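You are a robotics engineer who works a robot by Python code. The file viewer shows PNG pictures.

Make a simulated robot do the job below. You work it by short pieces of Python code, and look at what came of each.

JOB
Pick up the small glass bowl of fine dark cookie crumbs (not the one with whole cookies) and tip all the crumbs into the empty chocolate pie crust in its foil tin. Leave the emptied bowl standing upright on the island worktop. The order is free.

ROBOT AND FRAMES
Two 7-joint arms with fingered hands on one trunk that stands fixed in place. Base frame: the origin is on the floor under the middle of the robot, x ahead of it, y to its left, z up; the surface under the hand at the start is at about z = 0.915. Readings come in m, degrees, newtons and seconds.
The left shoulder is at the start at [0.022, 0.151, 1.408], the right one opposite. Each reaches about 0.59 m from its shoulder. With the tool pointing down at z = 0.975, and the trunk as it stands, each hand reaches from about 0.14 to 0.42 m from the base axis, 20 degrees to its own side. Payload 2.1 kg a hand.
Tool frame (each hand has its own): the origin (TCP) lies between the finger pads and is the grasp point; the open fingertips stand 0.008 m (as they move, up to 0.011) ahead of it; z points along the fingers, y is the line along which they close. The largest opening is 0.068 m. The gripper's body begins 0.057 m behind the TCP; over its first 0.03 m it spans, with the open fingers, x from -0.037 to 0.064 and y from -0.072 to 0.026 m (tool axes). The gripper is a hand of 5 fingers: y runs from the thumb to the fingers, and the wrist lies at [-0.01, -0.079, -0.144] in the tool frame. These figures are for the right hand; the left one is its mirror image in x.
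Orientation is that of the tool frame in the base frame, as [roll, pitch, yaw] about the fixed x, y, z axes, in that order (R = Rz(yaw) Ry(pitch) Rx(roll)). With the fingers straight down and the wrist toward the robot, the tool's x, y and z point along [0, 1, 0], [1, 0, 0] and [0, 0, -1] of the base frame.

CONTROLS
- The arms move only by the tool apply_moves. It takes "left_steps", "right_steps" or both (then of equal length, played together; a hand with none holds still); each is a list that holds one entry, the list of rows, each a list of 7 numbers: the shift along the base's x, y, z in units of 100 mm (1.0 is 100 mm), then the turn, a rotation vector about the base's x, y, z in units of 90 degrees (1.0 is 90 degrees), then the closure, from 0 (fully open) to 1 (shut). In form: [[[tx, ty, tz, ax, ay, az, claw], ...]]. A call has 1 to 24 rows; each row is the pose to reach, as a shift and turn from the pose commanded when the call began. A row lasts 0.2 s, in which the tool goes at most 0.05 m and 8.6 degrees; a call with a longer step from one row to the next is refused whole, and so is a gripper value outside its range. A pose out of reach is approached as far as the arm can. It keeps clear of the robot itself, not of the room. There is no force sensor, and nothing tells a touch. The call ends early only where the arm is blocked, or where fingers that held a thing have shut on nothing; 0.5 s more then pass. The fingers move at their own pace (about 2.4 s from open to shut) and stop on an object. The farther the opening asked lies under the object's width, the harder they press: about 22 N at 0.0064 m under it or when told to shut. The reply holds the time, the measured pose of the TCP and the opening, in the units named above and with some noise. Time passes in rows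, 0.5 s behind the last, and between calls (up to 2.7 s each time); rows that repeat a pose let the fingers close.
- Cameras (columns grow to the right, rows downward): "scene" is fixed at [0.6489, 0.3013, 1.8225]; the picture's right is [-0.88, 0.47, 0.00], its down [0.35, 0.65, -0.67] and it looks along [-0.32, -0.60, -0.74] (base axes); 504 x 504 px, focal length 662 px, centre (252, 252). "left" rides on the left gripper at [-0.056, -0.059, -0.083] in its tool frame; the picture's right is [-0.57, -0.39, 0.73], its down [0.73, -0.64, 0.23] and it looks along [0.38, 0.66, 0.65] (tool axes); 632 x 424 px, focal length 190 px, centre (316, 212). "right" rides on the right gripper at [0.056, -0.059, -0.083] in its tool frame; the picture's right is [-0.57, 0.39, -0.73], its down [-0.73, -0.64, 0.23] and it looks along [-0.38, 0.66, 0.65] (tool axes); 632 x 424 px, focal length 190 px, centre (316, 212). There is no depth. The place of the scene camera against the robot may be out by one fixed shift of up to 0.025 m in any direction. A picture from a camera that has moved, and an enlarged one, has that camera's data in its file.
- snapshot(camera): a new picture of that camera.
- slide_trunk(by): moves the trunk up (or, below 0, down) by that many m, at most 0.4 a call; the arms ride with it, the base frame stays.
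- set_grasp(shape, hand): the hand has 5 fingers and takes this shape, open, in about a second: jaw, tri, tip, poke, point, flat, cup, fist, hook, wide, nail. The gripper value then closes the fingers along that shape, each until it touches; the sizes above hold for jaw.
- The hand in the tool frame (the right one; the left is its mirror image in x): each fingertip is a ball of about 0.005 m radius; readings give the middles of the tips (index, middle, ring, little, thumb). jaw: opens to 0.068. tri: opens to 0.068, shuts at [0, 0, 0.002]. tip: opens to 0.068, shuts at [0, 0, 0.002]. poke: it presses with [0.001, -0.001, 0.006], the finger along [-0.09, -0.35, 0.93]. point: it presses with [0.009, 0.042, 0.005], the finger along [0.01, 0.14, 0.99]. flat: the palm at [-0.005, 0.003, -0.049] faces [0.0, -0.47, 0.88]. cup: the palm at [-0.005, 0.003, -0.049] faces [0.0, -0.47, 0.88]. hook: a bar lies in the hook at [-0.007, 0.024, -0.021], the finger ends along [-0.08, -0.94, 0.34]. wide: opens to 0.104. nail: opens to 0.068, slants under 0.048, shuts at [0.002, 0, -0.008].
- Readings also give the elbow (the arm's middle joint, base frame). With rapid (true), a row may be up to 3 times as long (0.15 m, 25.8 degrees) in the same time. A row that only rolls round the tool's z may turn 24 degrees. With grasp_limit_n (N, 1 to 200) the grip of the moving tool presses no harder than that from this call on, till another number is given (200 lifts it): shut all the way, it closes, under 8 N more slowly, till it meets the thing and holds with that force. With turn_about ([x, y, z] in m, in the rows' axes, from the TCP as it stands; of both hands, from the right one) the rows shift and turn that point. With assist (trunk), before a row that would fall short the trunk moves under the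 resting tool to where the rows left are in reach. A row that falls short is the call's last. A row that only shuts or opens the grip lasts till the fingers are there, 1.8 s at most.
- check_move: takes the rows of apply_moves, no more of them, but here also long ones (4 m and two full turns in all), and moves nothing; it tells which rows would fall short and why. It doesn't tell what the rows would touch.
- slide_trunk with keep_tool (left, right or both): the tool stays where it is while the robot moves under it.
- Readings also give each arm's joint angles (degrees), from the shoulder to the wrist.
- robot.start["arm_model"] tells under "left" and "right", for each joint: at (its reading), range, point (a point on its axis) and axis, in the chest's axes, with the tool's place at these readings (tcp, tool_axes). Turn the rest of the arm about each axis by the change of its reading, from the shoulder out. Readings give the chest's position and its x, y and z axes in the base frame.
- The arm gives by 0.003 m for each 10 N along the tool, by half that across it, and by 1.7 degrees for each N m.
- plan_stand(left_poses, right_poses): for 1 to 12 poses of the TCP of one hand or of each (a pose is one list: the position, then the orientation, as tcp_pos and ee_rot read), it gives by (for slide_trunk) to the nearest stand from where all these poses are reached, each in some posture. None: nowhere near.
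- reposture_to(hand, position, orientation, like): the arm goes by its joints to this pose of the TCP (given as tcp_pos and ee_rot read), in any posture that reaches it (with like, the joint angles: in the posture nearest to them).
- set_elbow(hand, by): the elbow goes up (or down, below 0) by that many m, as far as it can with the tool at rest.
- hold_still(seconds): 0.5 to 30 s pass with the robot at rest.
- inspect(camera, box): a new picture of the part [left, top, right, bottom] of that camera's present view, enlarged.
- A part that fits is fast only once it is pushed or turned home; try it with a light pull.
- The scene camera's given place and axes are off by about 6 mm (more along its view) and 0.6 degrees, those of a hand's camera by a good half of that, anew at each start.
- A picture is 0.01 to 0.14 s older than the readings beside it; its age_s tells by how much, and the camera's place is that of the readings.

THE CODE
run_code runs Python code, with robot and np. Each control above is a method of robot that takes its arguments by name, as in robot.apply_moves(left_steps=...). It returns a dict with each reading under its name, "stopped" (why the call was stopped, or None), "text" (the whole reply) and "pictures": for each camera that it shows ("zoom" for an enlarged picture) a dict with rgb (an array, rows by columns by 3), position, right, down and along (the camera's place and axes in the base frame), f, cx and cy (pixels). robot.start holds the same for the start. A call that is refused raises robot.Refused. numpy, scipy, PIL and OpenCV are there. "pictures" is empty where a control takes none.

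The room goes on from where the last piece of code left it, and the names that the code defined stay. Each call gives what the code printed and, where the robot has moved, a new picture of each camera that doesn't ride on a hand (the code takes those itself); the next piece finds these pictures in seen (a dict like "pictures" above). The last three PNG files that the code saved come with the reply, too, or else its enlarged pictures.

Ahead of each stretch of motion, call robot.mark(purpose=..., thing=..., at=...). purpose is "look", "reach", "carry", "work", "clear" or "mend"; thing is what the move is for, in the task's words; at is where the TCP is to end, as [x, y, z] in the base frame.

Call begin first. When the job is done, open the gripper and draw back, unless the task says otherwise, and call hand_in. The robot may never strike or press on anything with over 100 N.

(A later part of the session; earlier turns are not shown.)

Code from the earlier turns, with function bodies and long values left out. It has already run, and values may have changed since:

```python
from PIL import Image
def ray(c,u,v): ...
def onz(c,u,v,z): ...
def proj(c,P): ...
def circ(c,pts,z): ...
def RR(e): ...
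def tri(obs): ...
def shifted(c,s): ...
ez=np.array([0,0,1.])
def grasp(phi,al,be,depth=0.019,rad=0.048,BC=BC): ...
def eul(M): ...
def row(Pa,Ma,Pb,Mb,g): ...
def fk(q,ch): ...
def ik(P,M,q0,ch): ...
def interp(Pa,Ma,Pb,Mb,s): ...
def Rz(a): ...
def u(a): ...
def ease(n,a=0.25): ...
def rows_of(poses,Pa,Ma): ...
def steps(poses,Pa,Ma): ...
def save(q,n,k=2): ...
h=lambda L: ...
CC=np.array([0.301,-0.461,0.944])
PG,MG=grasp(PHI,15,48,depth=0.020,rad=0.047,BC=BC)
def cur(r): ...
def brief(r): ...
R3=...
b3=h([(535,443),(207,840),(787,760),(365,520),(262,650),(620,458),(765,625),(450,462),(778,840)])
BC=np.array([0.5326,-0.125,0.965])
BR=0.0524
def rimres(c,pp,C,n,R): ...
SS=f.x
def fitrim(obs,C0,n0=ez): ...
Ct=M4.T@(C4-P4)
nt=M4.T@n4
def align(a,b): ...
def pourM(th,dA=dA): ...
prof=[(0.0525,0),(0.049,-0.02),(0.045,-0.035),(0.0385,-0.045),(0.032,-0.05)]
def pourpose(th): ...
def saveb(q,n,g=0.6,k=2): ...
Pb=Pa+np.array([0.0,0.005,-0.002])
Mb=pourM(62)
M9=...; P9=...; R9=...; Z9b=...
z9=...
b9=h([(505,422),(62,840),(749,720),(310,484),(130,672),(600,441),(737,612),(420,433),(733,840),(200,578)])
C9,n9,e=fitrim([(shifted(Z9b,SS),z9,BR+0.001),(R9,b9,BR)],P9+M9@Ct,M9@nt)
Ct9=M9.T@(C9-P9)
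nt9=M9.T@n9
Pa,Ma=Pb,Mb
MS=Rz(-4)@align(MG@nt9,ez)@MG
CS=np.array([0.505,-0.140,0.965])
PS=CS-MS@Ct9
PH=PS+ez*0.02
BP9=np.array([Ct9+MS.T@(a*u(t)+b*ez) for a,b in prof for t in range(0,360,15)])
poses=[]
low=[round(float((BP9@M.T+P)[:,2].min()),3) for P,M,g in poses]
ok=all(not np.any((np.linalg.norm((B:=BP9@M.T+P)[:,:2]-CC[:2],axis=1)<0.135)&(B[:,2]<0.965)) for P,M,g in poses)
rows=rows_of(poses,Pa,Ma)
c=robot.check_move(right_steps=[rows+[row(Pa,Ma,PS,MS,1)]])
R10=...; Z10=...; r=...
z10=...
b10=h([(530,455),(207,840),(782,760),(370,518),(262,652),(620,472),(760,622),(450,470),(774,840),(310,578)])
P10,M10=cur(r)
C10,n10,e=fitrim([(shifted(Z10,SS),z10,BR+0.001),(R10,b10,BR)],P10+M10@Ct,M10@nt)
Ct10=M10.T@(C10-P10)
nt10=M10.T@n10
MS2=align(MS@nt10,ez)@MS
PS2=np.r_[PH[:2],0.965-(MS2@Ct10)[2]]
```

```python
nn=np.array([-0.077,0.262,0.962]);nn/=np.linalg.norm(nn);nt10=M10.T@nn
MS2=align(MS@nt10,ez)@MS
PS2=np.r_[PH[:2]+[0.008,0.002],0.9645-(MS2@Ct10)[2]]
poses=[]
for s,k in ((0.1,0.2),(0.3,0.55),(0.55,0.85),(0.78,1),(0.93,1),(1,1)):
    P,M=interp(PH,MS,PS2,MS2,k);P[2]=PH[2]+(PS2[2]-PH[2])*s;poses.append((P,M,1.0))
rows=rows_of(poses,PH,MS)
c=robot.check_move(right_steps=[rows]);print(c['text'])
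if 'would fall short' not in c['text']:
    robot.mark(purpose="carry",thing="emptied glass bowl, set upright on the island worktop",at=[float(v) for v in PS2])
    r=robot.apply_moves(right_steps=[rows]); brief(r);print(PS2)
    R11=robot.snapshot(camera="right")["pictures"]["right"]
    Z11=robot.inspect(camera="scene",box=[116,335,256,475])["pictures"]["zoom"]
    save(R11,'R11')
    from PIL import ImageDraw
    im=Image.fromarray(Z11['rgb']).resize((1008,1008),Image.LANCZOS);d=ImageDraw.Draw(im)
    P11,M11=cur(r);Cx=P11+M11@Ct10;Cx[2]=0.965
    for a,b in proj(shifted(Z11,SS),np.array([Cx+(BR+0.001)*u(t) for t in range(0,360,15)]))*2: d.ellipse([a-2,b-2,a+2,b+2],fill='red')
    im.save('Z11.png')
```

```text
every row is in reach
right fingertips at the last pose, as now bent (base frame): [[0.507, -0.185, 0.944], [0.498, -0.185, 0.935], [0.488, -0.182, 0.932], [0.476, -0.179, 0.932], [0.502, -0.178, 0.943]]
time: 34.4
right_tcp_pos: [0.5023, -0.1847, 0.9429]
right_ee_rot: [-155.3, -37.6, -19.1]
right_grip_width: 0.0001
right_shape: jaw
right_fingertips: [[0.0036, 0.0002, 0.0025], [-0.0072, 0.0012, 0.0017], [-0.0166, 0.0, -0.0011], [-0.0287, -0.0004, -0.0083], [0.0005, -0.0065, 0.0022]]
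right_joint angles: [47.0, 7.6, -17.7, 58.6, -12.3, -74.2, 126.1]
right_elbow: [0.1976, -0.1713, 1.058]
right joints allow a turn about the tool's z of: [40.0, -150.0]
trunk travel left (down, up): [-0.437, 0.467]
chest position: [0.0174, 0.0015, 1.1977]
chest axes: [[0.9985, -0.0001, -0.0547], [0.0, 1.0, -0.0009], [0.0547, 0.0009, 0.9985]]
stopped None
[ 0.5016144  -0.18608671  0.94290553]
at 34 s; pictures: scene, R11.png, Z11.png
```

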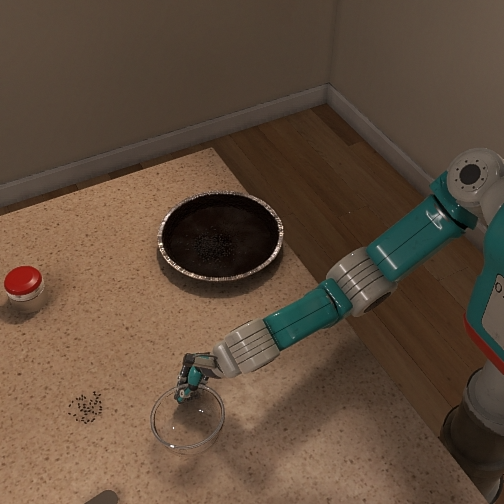

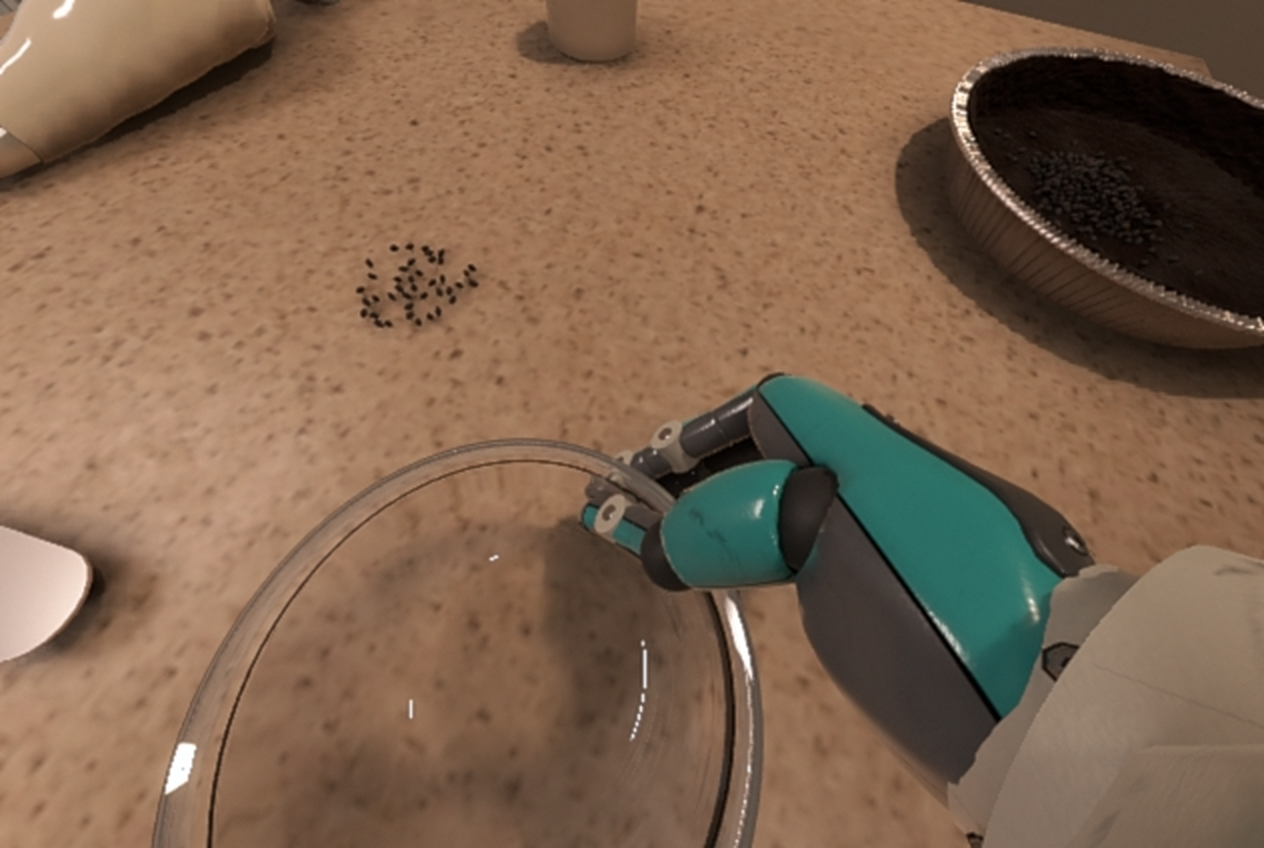

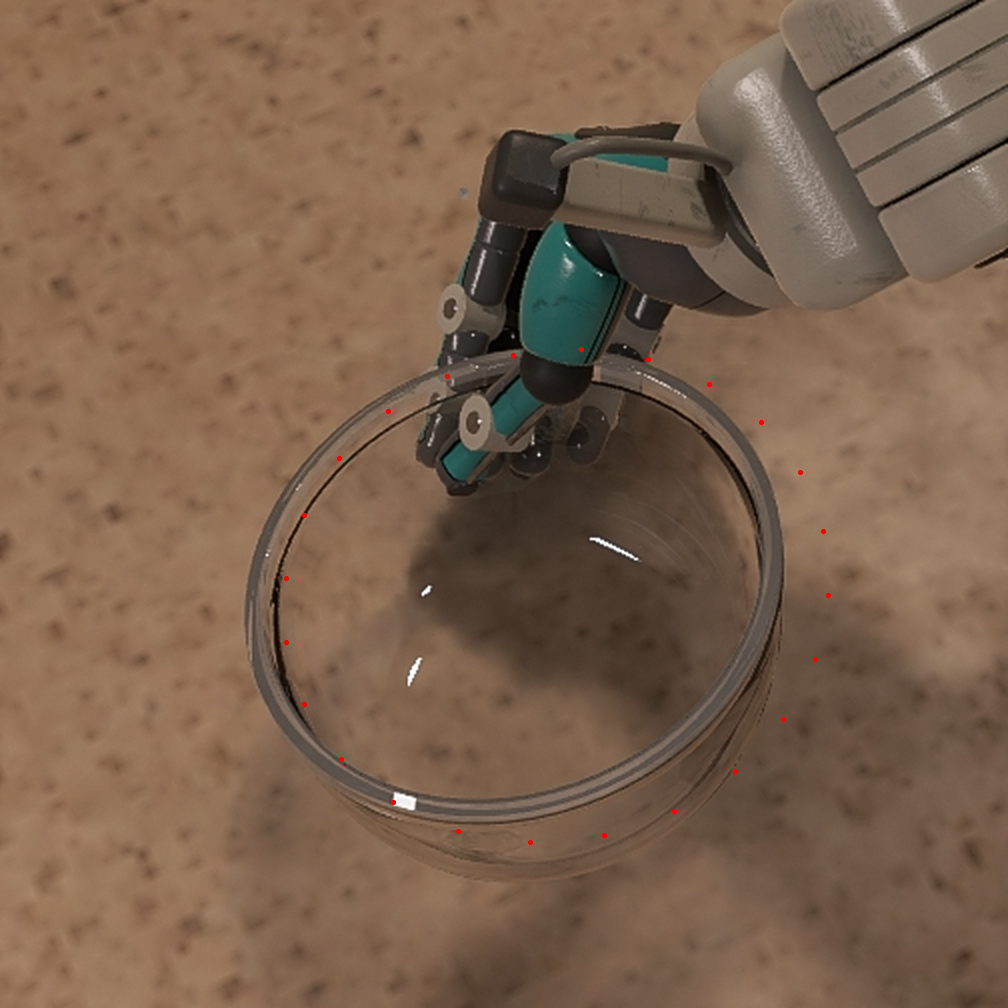

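```python
z11=h([(245,620),(784,570),(480,821),(510,351),(330,432),(700,390),(290,738),(700,730),(400,812),(600,795),(760,470),(420,375)])
b11=h([(520,438),(152,840),(763,730),(335,515),(210,672),(615,460),(745,612),(430,457),(753,840),(270,578)])
C11,n11,e=fitrim([(shifted(Z11,SS),z11,BR+0.001),(R11,b11,BR)],Cx,ez)
print(C11,n11,e,np.degrees(np.arccos(n11[2])))
A=align(ez,n11);print(min((C11+A@(a*u(t)+b*ez))[2] for a,b in prof for t in range(0,360,10)))
```

```text
[ 0.50878638 -0.14061786  0.96813101] [ 0.07201313 -0.11030023  0.99128602] 0.5245067797088007 7.569406925523403
0.9143577643747482
at 34 s; pictures: none, as the robot has not moved
```

```python
PE=PS2+np.array([-0.09,-0.02,0.13])
robot.mark(purpose="clear",thing="emptied glass bowl",at=[float(v) for v in PE])
poses=[(PS2,MS2,g) for g in (0.92,0.84,0.76,0.68,0.60,0.53)]
r=robot.apply_moves(right_steps=[rows_of(poses,PS2,MS2)]); brief(r)
R12=robot.snapshot(camera="right")["pictures"]["right"];save(R12,'R12')
if r['right_grip_width']>0.025:
    poses=[]
    for s in np.clip(ease(10,0.3),0,1):
        P=PS2+(PE-PS2)*np.array([s**2,s**2.5,s]);poses.append((P,MS2,0.53*(1-np.clip((s-0.25)/0.75,0,1))))
    r=robot.apply_moves(right_steps=[rows_of(poses,PS2,MS2)]); brief(r)
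    Z12=robot.inspect(camera="scene",box=[116,345,256,485])["pictures"]["zoom"];save(Z12,'Z12')
    Z13=robot.inspect(camera="scene",box=[126,145,316,335])["pictures"]["zoom"];saveb(Z13,'Z13')
```

```text
time: 37.2
right_tcp_pos: [0.5023, -0.1848, 0.9426]
right_ee_rot: [-155.2, -37.4, -19.2]
right_grip_width: 0.0313
right_shape: jaw
right_fingertips: [[0.0043, 0.0207, 0.0015], [-0.0077, 0.021, 0.0031], [-0.0179, 0.0208, 0.0006], [-0.0282, 0.0211, -0.0073], [0.0004, -0.0212, 0.0015]]
right_joint angles: [47.0, 7.6, -17.7, 58.4, -12.2, -74.0, 126.1]
right_elbow: [0.1976, -0.1713, 1.058]
right joints allow a turn about the tool's z of: [40.0, -150.0]
trunk travel left (down, up): [-0.437, 0.467]
chest position: [0.0172, 0.0016, 1.1977]
chest axes: [[0.9985, -0.0001, -0.0545], [0.0, 1.0, -0.001], [0.0545, 0.001, 0.9985]]
stopped None
time: 39.8
right_tcp_pos: [0.4124, -0.2065, 1.0734]
right_ee_rot: [-155.2, -37.4, -19.3]
right_grip_width: 0.0647
right_shape: jaw
right_fingertips: [[0.0036, 0.0372, 0.0023], [-0.0076, 0.0387, 0.004], [-0.0178, 0.0391, 0.0002], [-0.0285, 0.035, -0.0107], [0.0006, -0.0384, 0.0008]]
right_joint angles: [40.3, 5.7, -1.7, 111.5, -19.2, -115.4, 99.4]
right_elbow: [0.182, -0.1708, 1.042]
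right joints allow a turn about the tool's z of: [160.0, -130.0]
trunk travel left (down, up): [-0.437, 0.467]
chest position: [0.0168, 0.0011, 1.1976]
chest axes: [[0.9985, -0.0001, -0.0542], [0.0, 1.0, -0.0006], [0.0542, 0.0006, 0.9985]]
stopped None
at 40 s; pictures: scene, R12.png, Z12.png, Z13.png
```

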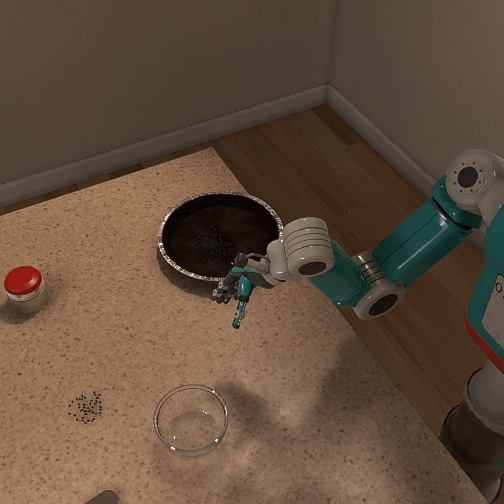

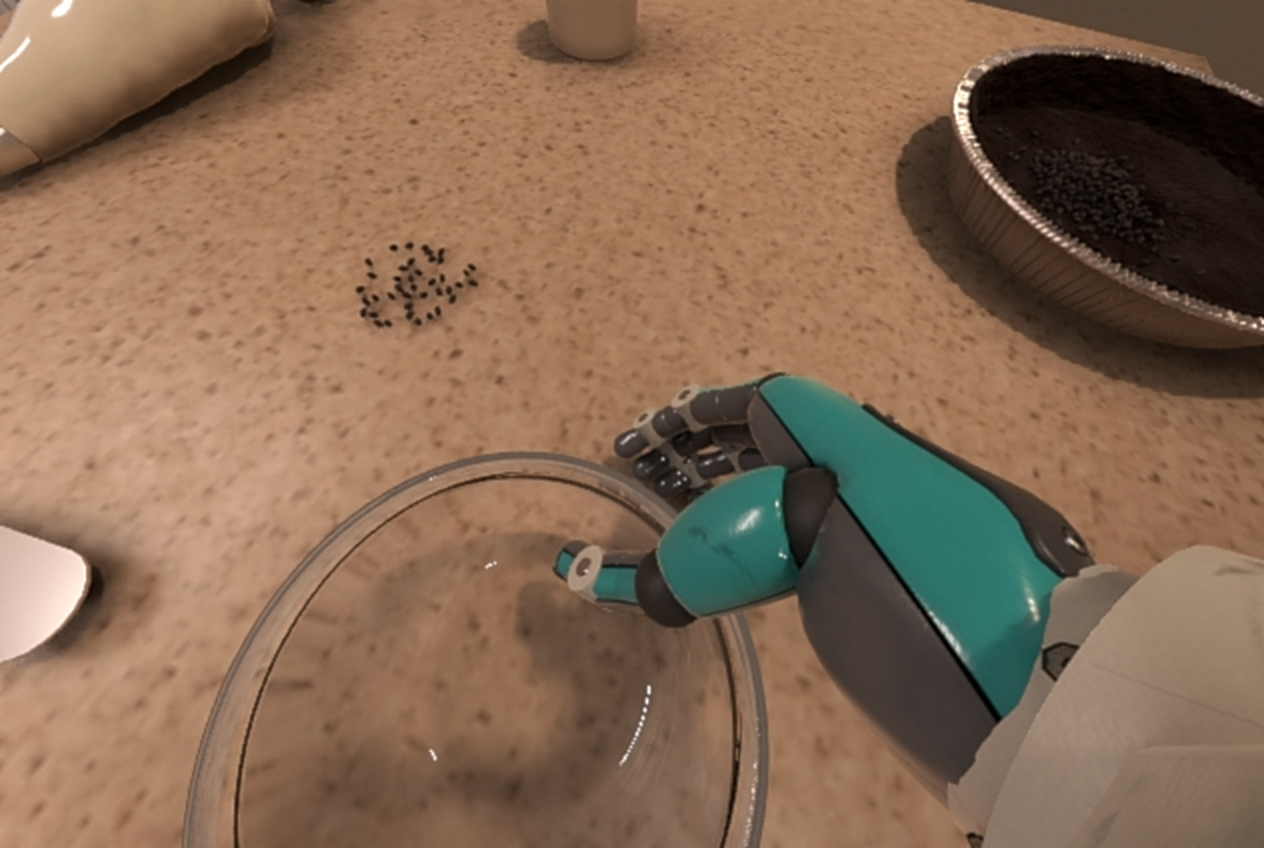

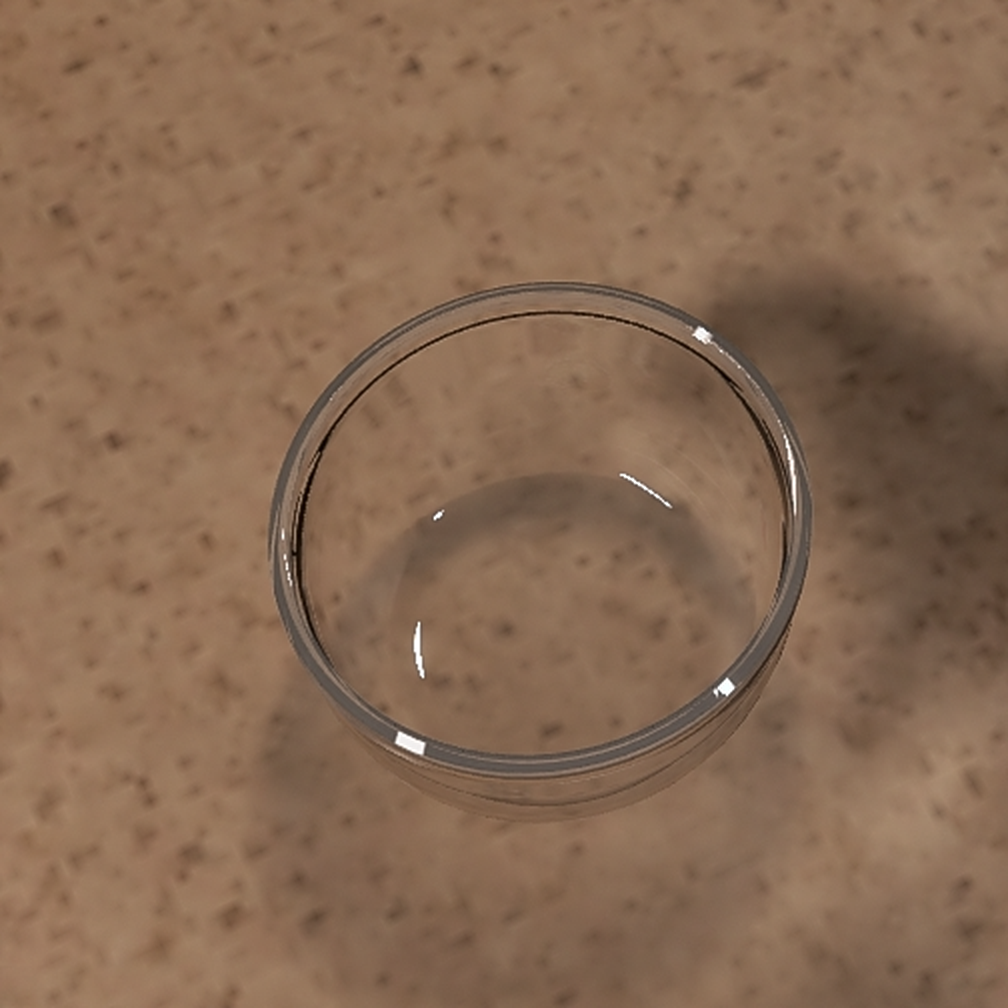

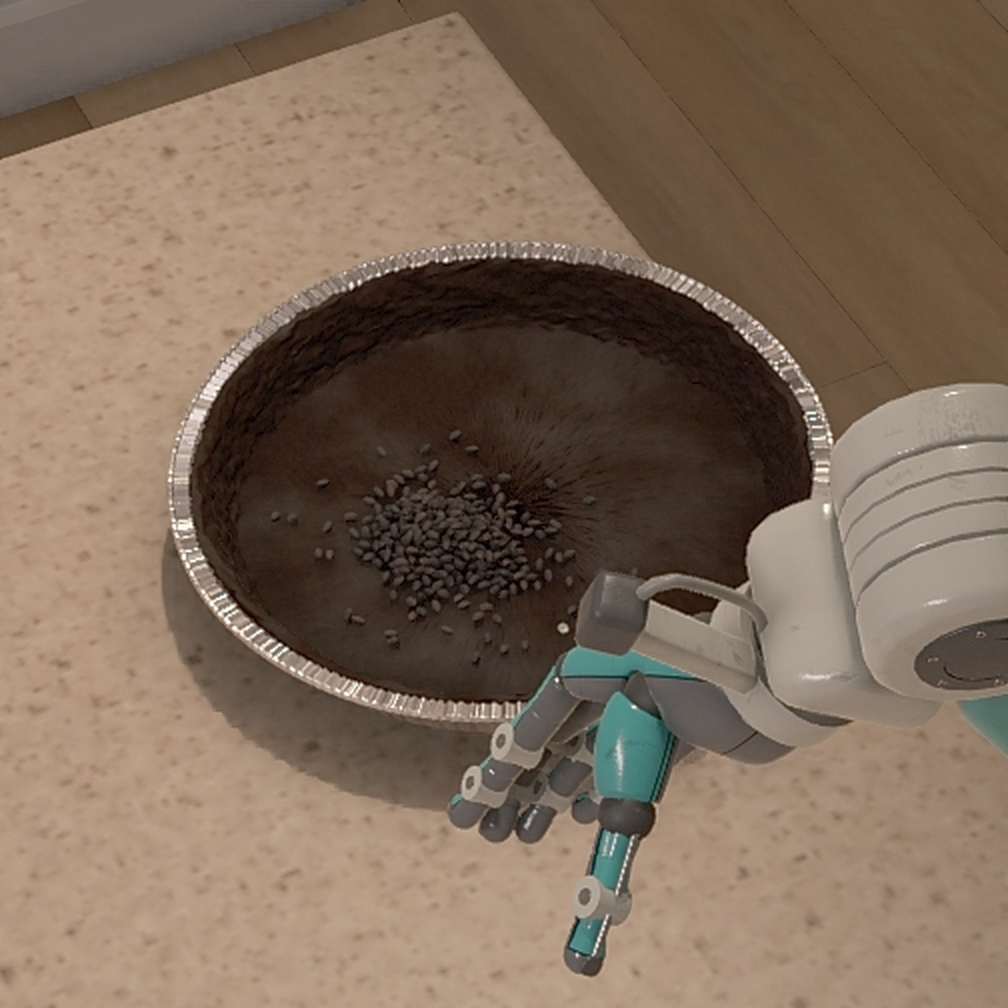

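Request:
hand_in()

```text
Handed in.
```

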